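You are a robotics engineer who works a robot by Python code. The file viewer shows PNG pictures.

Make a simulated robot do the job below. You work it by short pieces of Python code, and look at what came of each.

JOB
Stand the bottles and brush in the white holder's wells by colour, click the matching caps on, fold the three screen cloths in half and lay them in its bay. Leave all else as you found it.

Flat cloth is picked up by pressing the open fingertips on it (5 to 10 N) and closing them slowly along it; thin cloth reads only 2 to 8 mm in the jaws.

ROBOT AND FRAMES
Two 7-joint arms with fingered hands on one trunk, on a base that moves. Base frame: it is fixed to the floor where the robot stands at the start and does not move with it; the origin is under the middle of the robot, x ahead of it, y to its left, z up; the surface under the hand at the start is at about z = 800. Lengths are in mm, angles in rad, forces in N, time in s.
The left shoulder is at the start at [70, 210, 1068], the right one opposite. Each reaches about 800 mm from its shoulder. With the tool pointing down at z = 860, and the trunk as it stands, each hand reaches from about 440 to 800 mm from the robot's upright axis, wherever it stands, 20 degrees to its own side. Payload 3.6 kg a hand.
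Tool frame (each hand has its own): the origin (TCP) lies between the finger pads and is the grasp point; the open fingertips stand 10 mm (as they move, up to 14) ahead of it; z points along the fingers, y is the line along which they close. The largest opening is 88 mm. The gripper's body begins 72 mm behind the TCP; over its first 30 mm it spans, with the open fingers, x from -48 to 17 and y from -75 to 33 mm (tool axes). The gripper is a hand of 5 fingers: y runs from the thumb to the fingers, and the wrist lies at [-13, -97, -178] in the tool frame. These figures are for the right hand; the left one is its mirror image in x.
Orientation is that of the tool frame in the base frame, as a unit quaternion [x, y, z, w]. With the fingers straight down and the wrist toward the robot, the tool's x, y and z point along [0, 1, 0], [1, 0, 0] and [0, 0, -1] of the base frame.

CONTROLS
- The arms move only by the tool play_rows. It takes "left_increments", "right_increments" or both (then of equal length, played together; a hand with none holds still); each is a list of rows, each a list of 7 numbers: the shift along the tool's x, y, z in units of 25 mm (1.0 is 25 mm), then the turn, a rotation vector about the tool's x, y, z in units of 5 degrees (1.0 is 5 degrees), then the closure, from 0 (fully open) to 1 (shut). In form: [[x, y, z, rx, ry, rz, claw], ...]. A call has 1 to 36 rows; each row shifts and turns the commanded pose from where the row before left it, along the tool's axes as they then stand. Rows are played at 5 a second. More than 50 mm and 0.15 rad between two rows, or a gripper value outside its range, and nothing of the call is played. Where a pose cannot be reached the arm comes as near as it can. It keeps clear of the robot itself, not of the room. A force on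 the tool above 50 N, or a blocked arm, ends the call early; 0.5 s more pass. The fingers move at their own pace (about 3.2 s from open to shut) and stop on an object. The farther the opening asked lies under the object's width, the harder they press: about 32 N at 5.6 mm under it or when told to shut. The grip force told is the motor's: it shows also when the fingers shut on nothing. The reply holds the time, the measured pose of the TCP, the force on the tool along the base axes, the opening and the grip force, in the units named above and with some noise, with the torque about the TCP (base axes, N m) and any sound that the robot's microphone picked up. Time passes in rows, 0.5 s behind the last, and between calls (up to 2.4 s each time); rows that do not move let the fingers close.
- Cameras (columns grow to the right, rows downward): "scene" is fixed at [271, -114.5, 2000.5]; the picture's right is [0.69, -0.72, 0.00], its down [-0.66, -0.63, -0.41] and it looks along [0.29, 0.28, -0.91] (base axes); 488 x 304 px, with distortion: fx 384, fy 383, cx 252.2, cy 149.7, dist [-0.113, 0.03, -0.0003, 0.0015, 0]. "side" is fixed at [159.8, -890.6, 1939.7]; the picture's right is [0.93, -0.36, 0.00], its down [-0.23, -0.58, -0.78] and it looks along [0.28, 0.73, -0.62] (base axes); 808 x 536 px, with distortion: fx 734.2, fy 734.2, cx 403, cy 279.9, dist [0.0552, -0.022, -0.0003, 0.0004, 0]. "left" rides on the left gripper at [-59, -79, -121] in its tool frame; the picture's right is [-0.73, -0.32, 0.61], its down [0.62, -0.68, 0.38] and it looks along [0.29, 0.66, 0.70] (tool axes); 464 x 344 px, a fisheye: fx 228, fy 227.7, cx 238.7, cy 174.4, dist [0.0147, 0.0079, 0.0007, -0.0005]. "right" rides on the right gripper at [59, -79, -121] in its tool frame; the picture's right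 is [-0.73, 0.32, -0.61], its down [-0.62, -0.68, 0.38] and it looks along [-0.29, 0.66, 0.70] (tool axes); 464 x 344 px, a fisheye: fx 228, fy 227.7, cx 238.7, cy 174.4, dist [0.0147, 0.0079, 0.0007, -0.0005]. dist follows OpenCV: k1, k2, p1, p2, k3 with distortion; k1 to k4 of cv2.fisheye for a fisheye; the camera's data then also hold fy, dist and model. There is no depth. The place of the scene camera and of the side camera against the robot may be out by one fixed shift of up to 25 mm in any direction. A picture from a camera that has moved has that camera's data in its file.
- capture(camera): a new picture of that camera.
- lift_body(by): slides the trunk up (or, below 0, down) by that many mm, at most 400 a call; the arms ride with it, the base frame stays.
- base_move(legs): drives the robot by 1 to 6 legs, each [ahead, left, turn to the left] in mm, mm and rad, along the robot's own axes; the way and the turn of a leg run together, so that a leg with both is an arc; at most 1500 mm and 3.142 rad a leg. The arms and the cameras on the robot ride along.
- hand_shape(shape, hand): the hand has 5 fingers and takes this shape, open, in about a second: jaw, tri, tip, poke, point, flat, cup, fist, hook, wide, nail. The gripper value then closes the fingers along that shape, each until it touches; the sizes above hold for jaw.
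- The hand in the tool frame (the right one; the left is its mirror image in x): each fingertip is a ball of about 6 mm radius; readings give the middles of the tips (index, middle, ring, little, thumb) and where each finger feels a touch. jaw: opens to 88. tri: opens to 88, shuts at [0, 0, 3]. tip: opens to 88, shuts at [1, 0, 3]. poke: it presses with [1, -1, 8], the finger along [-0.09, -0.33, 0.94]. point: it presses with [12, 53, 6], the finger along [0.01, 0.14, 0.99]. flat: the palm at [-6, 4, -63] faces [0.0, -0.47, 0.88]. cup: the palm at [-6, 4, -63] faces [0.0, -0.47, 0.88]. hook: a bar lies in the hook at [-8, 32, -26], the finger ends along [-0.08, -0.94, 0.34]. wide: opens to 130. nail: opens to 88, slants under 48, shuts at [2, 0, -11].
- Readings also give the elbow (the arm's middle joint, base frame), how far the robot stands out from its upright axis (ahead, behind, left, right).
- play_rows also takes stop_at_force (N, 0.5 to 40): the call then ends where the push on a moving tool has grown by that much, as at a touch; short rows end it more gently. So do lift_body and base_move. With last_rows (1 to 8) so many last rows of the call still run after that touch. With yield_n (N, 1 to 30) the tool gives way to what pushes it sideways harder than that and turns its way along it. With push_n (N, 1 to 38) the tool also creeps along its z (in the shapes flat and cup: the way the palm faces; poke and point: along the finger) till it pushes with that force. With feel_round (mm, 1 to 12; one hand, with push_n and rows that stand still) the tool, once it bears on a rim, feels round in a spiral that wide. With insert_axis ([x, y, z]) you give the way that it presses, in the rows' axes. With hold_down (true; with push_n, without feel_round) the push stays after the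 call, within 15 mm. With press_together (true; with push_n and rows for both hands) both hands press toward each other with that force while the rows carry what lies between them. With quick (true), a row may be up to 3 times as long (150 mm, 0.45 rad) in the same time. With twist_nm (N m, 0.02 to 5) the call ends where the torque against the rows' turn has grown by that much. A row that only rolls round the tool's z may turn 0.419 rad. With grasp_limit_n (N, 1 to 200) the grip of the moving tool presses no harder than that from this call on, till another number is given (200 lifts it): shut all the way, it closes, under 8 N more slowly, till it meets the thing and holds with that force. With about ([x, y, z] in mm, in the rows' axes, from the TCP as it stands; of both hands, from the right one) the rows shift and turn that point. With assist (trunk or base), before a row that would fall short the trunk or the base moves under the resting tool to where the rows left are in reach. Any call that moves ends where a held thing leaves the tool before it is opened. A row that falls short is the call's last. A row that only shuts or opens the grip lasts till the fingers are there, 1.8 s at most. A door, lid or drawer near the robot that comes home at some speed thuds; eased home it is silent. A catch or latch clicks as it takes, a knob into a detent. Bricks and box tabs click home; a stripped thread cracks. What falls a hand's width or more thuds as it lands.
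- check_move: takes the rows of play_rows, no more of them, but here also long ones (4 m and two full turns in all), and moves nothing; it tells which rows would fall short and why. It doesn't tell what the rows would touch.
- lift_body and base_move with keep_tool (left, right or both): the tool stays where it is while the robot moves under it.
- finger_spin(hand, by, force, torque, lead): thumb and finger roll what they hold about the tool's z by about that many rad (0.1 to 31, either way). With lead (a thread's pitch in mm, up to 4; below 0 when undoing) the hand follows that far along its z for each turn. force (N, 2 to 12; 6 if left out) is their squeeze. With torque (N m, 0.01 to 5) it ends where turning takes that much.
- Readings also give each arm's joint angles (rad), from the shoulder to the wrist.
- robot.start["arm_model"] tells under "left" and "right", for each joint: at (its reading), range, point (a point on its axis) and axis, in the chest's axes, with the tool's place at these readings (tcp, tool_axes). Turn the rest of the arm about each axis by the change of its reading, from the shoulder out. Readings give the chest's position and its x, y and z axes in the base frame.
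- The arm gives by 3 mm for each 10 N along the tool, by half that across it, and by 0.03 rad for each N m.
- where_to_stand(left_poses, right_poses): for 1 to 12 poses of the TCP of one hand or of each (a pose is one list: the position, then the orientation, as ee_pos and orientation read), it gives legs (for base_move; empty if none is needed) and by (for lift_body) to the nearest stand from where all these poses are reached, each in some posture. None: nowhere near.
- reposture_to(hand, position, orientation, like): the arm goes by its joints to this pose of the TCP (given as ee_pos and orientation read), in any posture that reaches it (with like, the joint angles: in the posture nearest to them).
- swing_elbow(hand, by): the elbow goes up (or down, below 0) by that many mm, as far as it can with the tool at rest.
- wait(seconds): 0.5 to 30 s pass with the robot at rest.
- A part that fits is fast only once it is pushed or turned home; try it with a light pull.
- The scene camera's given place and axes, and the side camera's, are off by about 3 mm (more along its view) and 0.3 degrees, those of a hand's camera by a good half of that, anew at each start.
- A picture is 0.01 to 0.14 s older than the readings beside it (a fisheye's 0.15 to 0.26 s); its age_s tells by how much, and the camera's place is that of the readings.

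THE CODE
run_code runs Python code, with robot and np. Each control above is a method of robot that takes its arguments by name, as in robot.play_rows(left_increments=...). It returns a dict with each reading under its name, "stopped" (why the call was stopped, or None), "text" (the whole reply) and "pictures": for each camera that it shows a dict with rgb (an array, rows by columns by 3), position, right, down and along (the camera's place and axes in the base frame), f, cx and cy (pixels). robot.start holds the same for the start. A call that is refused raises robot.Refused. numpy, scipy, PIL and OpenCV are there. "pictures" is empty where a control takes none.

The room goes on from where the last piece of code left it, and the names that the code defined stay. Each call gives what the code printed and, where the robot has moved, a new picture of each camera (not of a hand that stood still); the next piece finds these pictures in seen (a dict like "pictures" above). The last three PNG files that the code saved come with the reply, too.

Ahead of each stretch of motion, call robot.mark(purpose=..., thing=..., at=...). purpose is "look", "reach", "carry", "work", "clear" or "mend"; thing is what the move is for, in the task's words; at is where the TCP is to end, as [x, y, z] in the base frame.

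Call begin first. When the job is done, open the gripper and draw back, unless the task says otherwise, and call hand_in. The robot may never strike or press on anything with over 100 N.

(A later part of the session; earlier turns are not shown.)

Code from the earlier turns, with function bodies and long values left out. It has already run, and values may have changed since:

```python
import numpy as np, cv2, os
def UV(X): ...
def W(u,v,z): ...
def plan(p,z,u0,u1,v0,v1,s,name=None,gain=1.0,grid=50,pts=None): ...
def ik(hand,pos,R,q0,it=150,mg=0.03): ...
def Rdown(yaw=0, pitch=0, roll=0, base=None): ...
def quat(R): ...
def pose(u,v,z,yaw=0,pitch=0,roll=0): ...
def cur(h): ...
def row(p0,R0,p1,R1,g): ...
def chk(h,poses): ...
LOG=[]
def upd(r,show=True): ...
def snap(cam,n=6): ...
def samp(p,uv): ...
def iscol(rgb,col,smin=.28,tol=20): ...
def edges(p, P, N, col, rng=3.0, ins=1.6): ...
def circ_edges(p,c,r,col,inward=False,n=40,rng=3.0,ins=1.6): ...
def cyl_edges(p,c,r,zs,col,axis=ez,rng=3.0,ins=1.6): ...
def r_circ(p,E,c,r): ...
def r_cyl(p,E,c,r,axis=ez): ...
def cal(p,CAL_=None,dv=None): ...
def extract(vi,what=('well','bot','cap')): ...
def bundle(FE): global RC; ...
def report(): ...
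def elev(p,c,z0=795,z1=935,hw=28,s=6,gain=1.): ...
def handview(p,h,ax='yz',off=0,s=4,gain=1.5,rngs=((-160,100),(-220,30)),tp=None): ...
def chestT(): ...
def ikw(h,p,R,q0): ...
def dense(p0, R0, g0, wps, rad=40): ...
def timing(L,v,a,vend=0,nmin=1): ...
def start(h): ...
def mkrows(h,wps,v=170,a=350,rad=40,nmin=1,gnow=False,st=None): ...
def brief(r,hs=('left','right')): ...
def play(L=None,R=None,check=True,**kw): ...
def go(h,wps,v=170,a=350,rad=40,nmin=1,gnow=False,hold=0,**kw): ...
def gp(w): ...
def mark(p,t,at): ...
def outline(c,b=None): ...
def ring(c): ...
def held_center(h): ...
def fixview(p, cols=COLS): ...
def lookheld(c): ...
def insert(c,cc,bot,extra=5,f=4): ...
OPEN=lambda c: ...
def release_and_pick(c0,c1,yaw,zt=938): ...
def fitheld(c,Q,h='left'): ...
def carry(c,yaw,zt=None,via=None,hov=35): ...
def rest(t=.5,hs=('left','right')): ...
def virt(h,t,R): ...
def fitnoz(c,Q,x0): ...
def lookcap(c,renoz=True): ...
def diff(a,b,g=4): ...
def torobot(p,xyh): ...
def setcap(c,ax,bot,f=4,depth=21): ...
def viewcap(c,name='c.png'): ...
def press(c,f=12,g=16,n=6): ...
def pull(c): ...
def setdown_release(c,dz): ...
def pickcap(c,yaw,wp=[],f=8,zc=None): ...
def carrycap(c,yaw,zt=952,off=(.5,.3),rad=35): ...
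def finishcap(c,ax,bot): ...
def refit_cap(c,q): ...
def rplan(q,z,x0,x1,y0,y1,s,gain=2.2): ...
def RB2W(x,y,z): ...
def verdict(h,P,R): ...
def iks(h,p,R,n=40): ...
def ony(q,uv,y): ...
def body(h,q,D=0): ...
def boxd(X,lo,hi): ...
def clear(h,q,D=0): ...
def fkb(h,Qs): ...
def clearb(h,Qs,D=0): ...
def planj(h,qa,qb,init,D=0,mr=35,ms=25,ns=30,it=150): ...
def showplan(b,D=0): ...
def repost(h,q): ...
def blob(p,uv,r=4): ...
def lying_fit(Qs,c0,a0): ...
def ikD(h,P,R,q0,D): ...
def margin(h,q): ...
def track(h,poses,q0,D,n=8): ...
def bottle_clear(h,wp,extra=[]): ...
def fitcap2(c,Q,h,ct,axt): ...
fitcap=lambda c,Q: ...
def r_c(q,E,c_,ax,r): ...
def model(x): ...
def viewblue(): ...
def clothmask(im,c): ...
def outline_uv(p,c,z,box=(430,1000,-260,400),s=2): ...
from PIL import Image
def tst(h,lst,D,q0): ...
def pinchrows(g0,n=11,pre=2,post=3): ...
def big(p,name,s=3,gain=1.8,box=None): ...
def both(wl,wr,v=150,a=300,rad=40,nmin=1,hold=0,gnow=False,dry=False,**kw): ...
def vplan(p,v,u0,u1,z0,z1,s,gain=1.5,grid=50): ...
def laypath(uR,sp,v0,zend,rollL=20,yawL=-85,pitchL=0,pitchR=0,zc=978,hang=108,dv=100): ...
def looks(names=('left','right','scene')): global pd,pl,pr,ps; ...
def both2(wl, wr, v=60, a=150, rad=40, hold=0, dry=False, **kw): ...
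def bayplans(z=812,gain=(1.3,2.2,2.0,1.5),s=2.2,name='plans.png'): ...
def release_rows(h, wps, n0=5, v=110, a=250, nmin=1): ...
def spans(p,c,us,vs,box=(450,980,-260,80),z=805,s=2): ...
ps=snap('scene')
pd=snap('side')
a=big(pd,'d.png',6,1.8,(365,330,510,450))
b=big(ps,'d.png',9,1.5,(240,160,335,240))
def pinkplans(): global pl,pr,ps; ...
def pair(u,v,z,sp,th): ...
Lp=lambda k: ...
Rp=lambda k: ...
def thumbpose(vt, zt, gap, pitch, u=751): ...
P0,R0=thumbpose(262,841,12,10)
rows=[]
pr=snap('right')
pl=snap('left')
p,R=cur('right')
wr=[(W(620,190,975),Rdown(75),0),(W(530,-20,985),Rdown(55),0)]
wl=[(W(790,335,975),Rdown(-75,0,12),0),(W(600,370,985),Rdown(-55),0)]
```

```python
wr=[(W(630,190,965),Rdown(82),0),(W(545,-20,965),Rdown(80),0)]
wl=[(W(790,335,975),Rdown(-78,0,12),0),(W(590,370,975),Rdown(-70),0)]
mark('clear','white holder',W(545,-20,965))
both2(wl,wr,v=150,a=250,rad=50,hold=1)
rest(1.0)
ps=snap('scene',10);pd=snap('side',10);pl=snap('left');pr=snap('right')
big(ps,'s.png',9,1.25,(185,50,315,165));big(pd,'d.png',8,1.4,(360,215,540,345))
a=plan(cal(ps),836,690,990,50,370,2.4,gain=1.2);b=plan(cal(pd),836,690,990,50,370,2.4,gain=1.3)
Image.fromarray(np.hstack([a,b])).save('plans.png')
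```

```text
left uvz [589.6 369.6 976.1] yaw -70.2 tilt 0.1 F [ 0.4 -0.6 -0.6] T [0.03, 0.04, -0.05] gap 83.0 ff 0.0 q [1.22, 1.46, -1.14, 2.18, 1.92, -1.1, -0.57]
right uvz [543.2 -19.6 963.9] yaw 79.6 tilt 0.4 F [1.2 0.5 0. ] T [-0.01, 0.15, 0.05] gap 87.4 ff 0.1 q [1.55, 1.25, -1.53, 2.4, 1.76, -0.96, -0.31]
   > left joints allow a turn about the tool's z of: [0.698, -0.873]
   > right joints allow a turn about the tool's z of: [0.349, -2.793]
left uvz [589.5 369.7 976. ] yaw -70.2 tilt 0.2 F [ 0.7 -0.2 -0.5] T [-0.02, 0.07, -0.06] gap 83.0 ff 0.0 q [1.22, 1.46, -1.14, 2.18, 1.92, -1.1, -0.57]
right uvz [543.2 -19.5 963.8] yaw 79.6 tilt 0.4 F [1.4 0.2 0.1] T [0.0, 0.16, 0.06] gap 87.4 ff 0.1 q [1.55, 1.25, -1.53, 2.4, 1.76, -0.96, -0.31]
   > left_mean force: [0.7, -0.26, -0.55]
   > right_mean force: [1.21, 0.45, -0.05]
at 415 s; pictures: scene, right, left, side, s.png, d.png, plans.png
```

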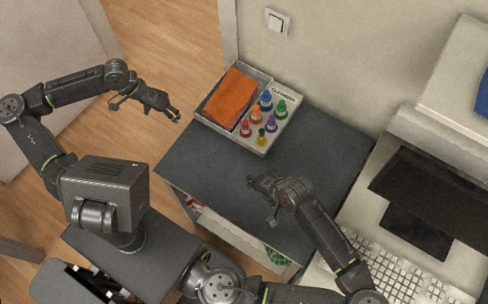

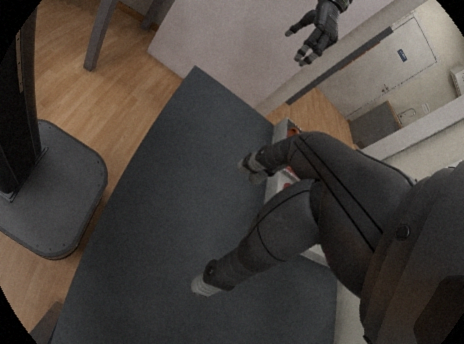

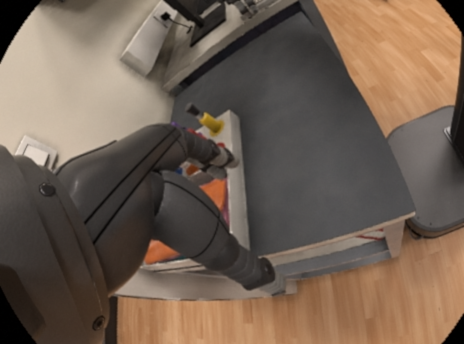

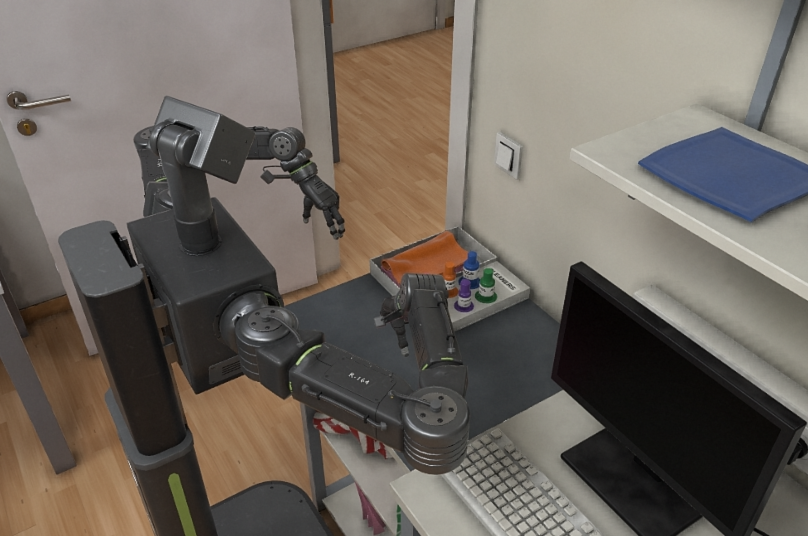

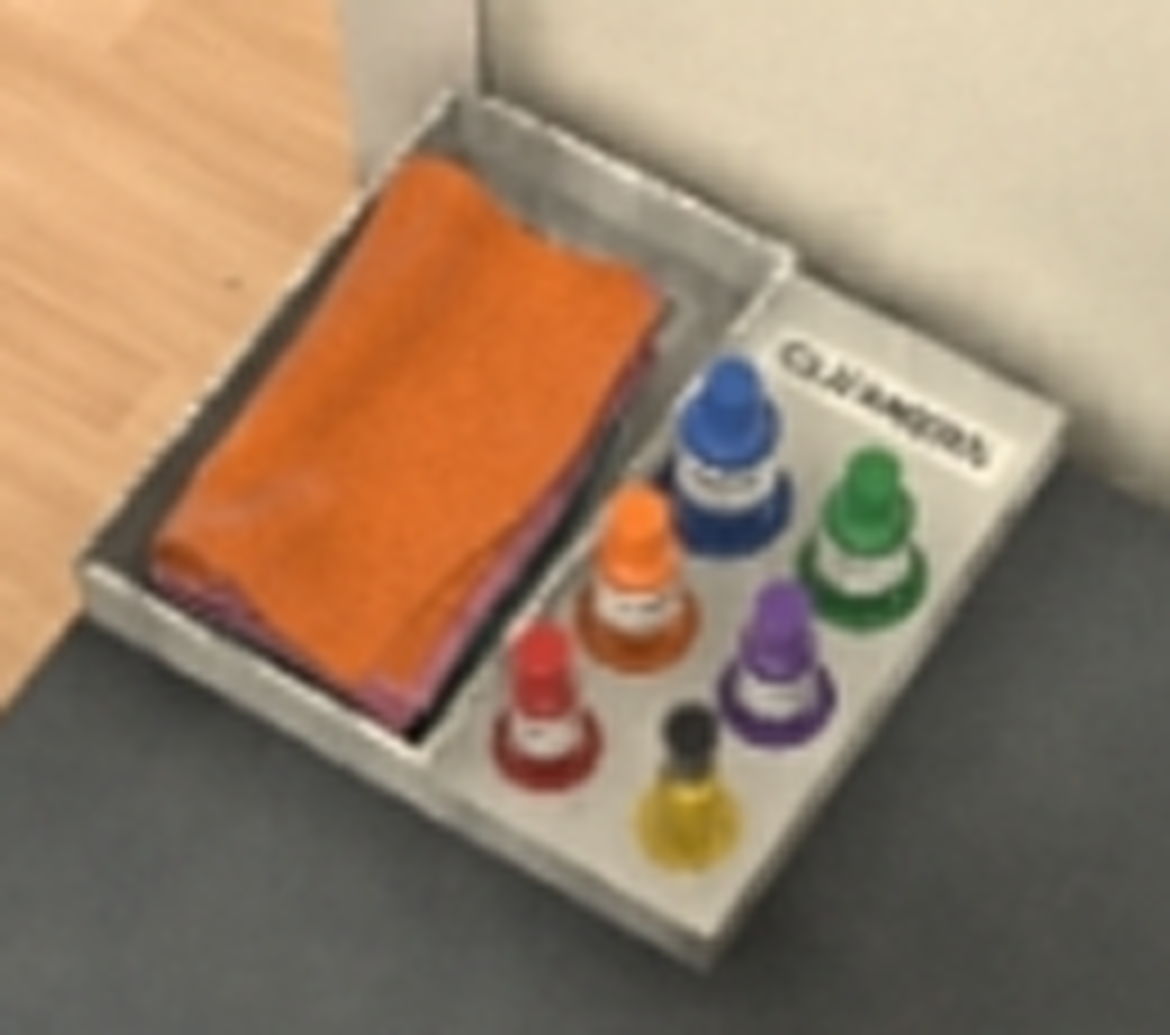

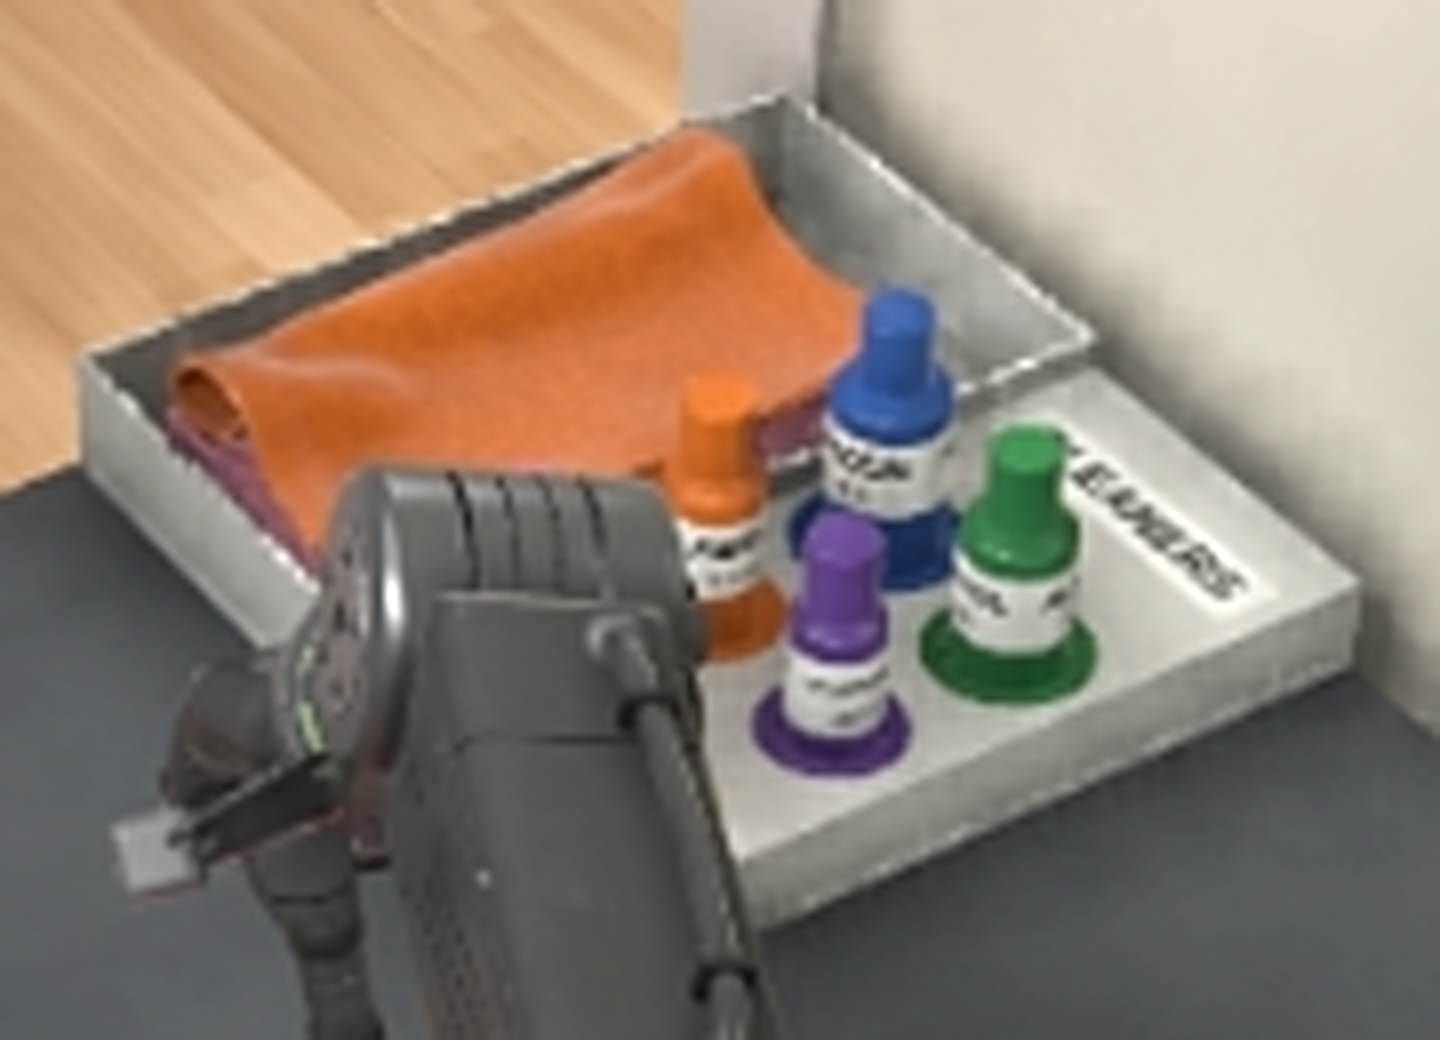

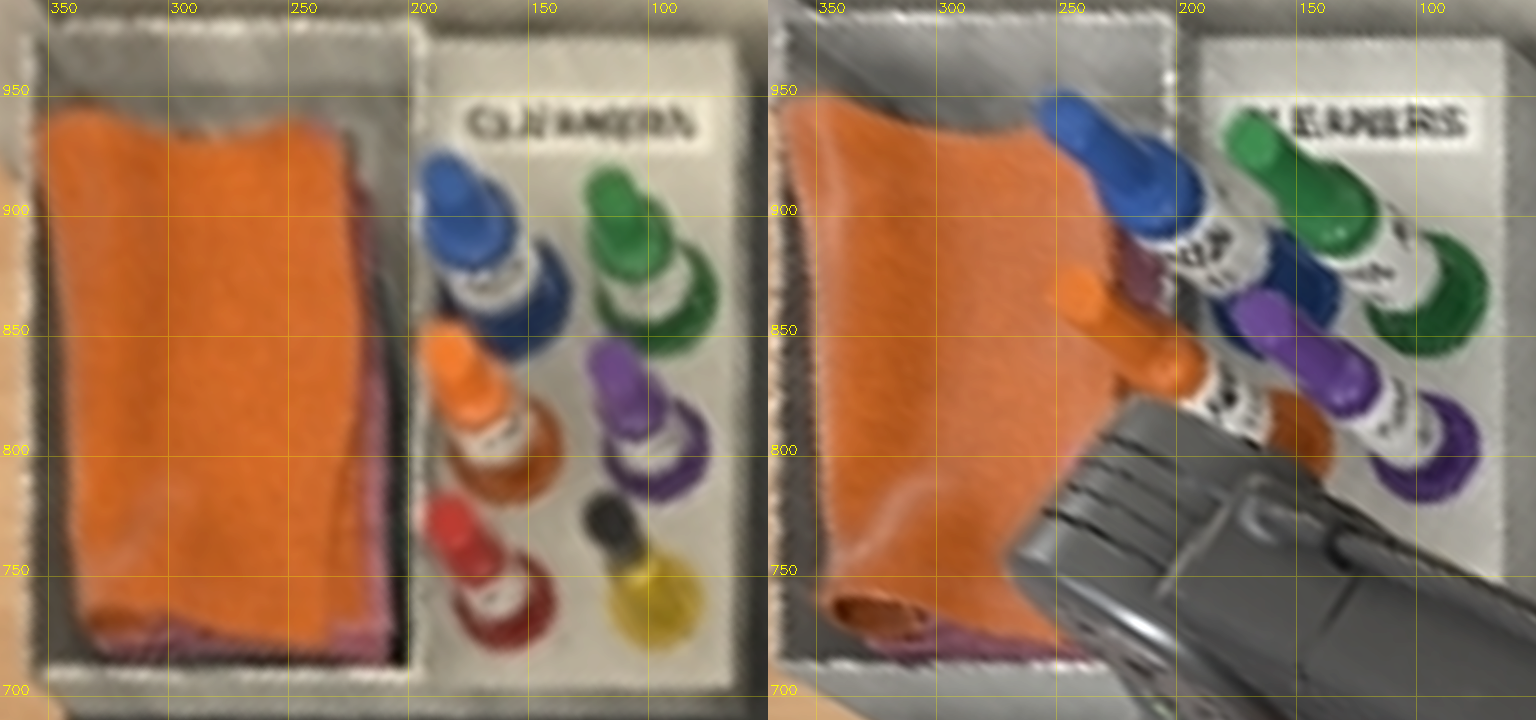

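```python
P_=robot.start['pictures']
f=lambda im:np.clip(im,0,255).astype(np.uint8)
Image.fromarray(np.hstack([f(P_['side']['rgb']),f(pd['rgb'])])).save('cmp_side.png')
Image.fromarray(cv2.resize(np.hstack([f(P_['scene']['rgb']),f(ps['rgb'])]),None,fx=1.65,fy=1.65,interpolation=cv2.INTER_CUBIC)).save('cmp_scene.png')
d=np.abs(cv2.GaussianBlur(P_['side']['rgb'].astype(np.float32),(0,0),1)-cv2.GaussianBlur(pd['rgb'].astype(np.float32),(0,0),1)).max(2)
Image.fromarray(f(d*5)).save('cmp_diff.png')
print([ (l.get('time'),l['heard']) for l in LOG if 'heard' in l])
```

```text
[(96.9, 'thud, thud'), (116.1, 'snap'), (133.9, 'snap'), (152.5, 'snap'), (174.1, 'snap'), (247.5, 'snap')]
at 415 s; pictures: cmp_side.png, cmp_scene.png, cmp_diff.png
```

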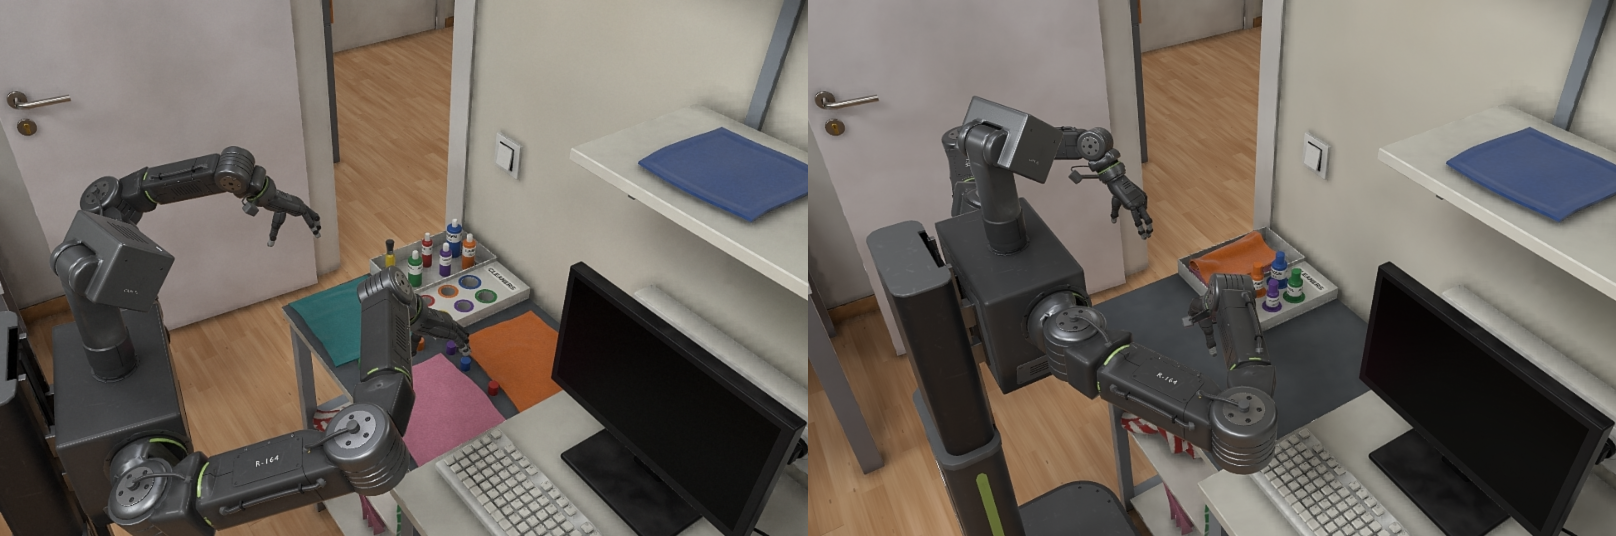

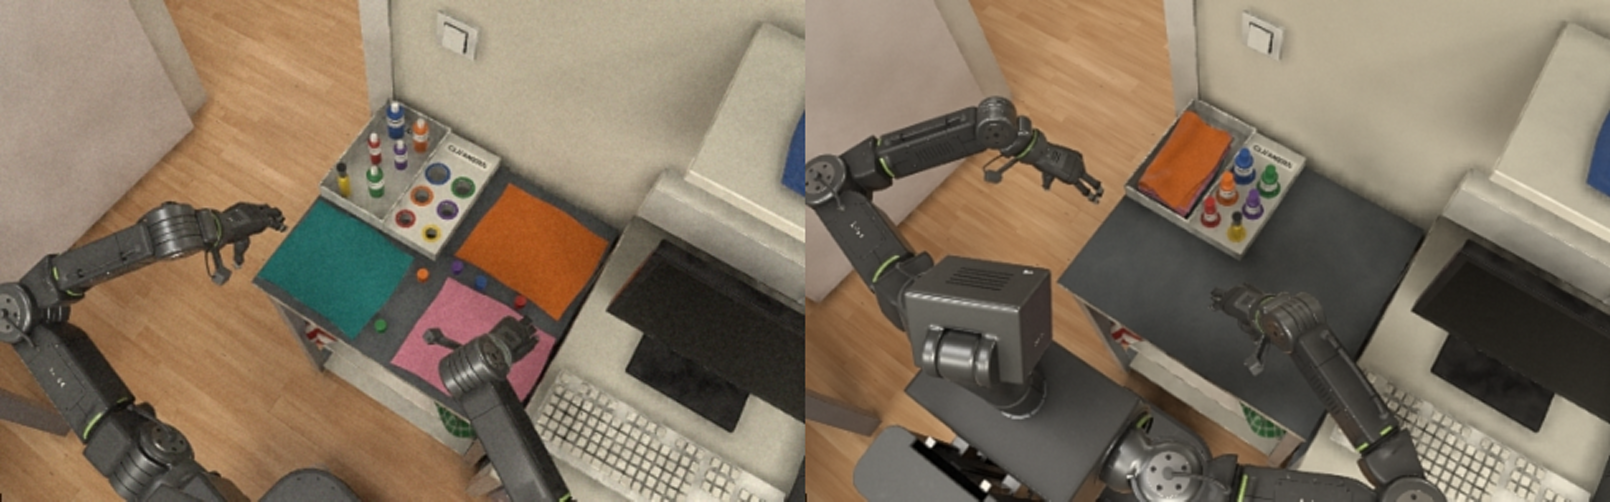

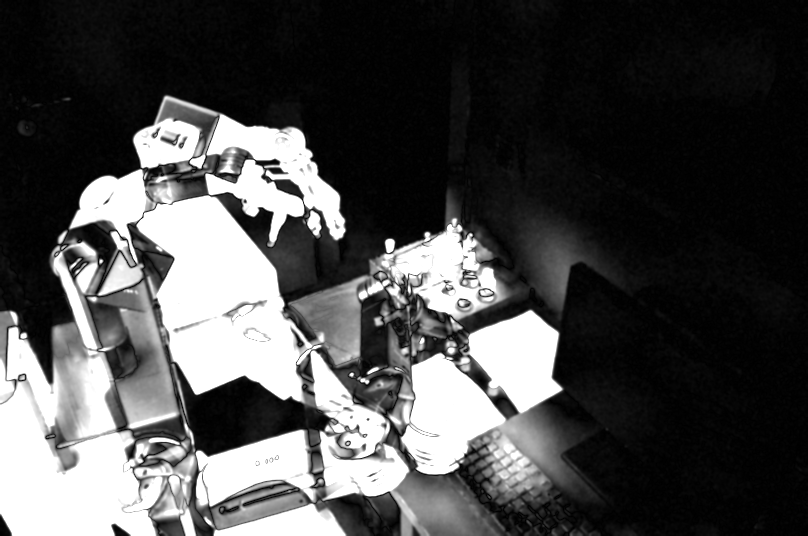

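Request:
hand_in()

```text
Handed in.
```

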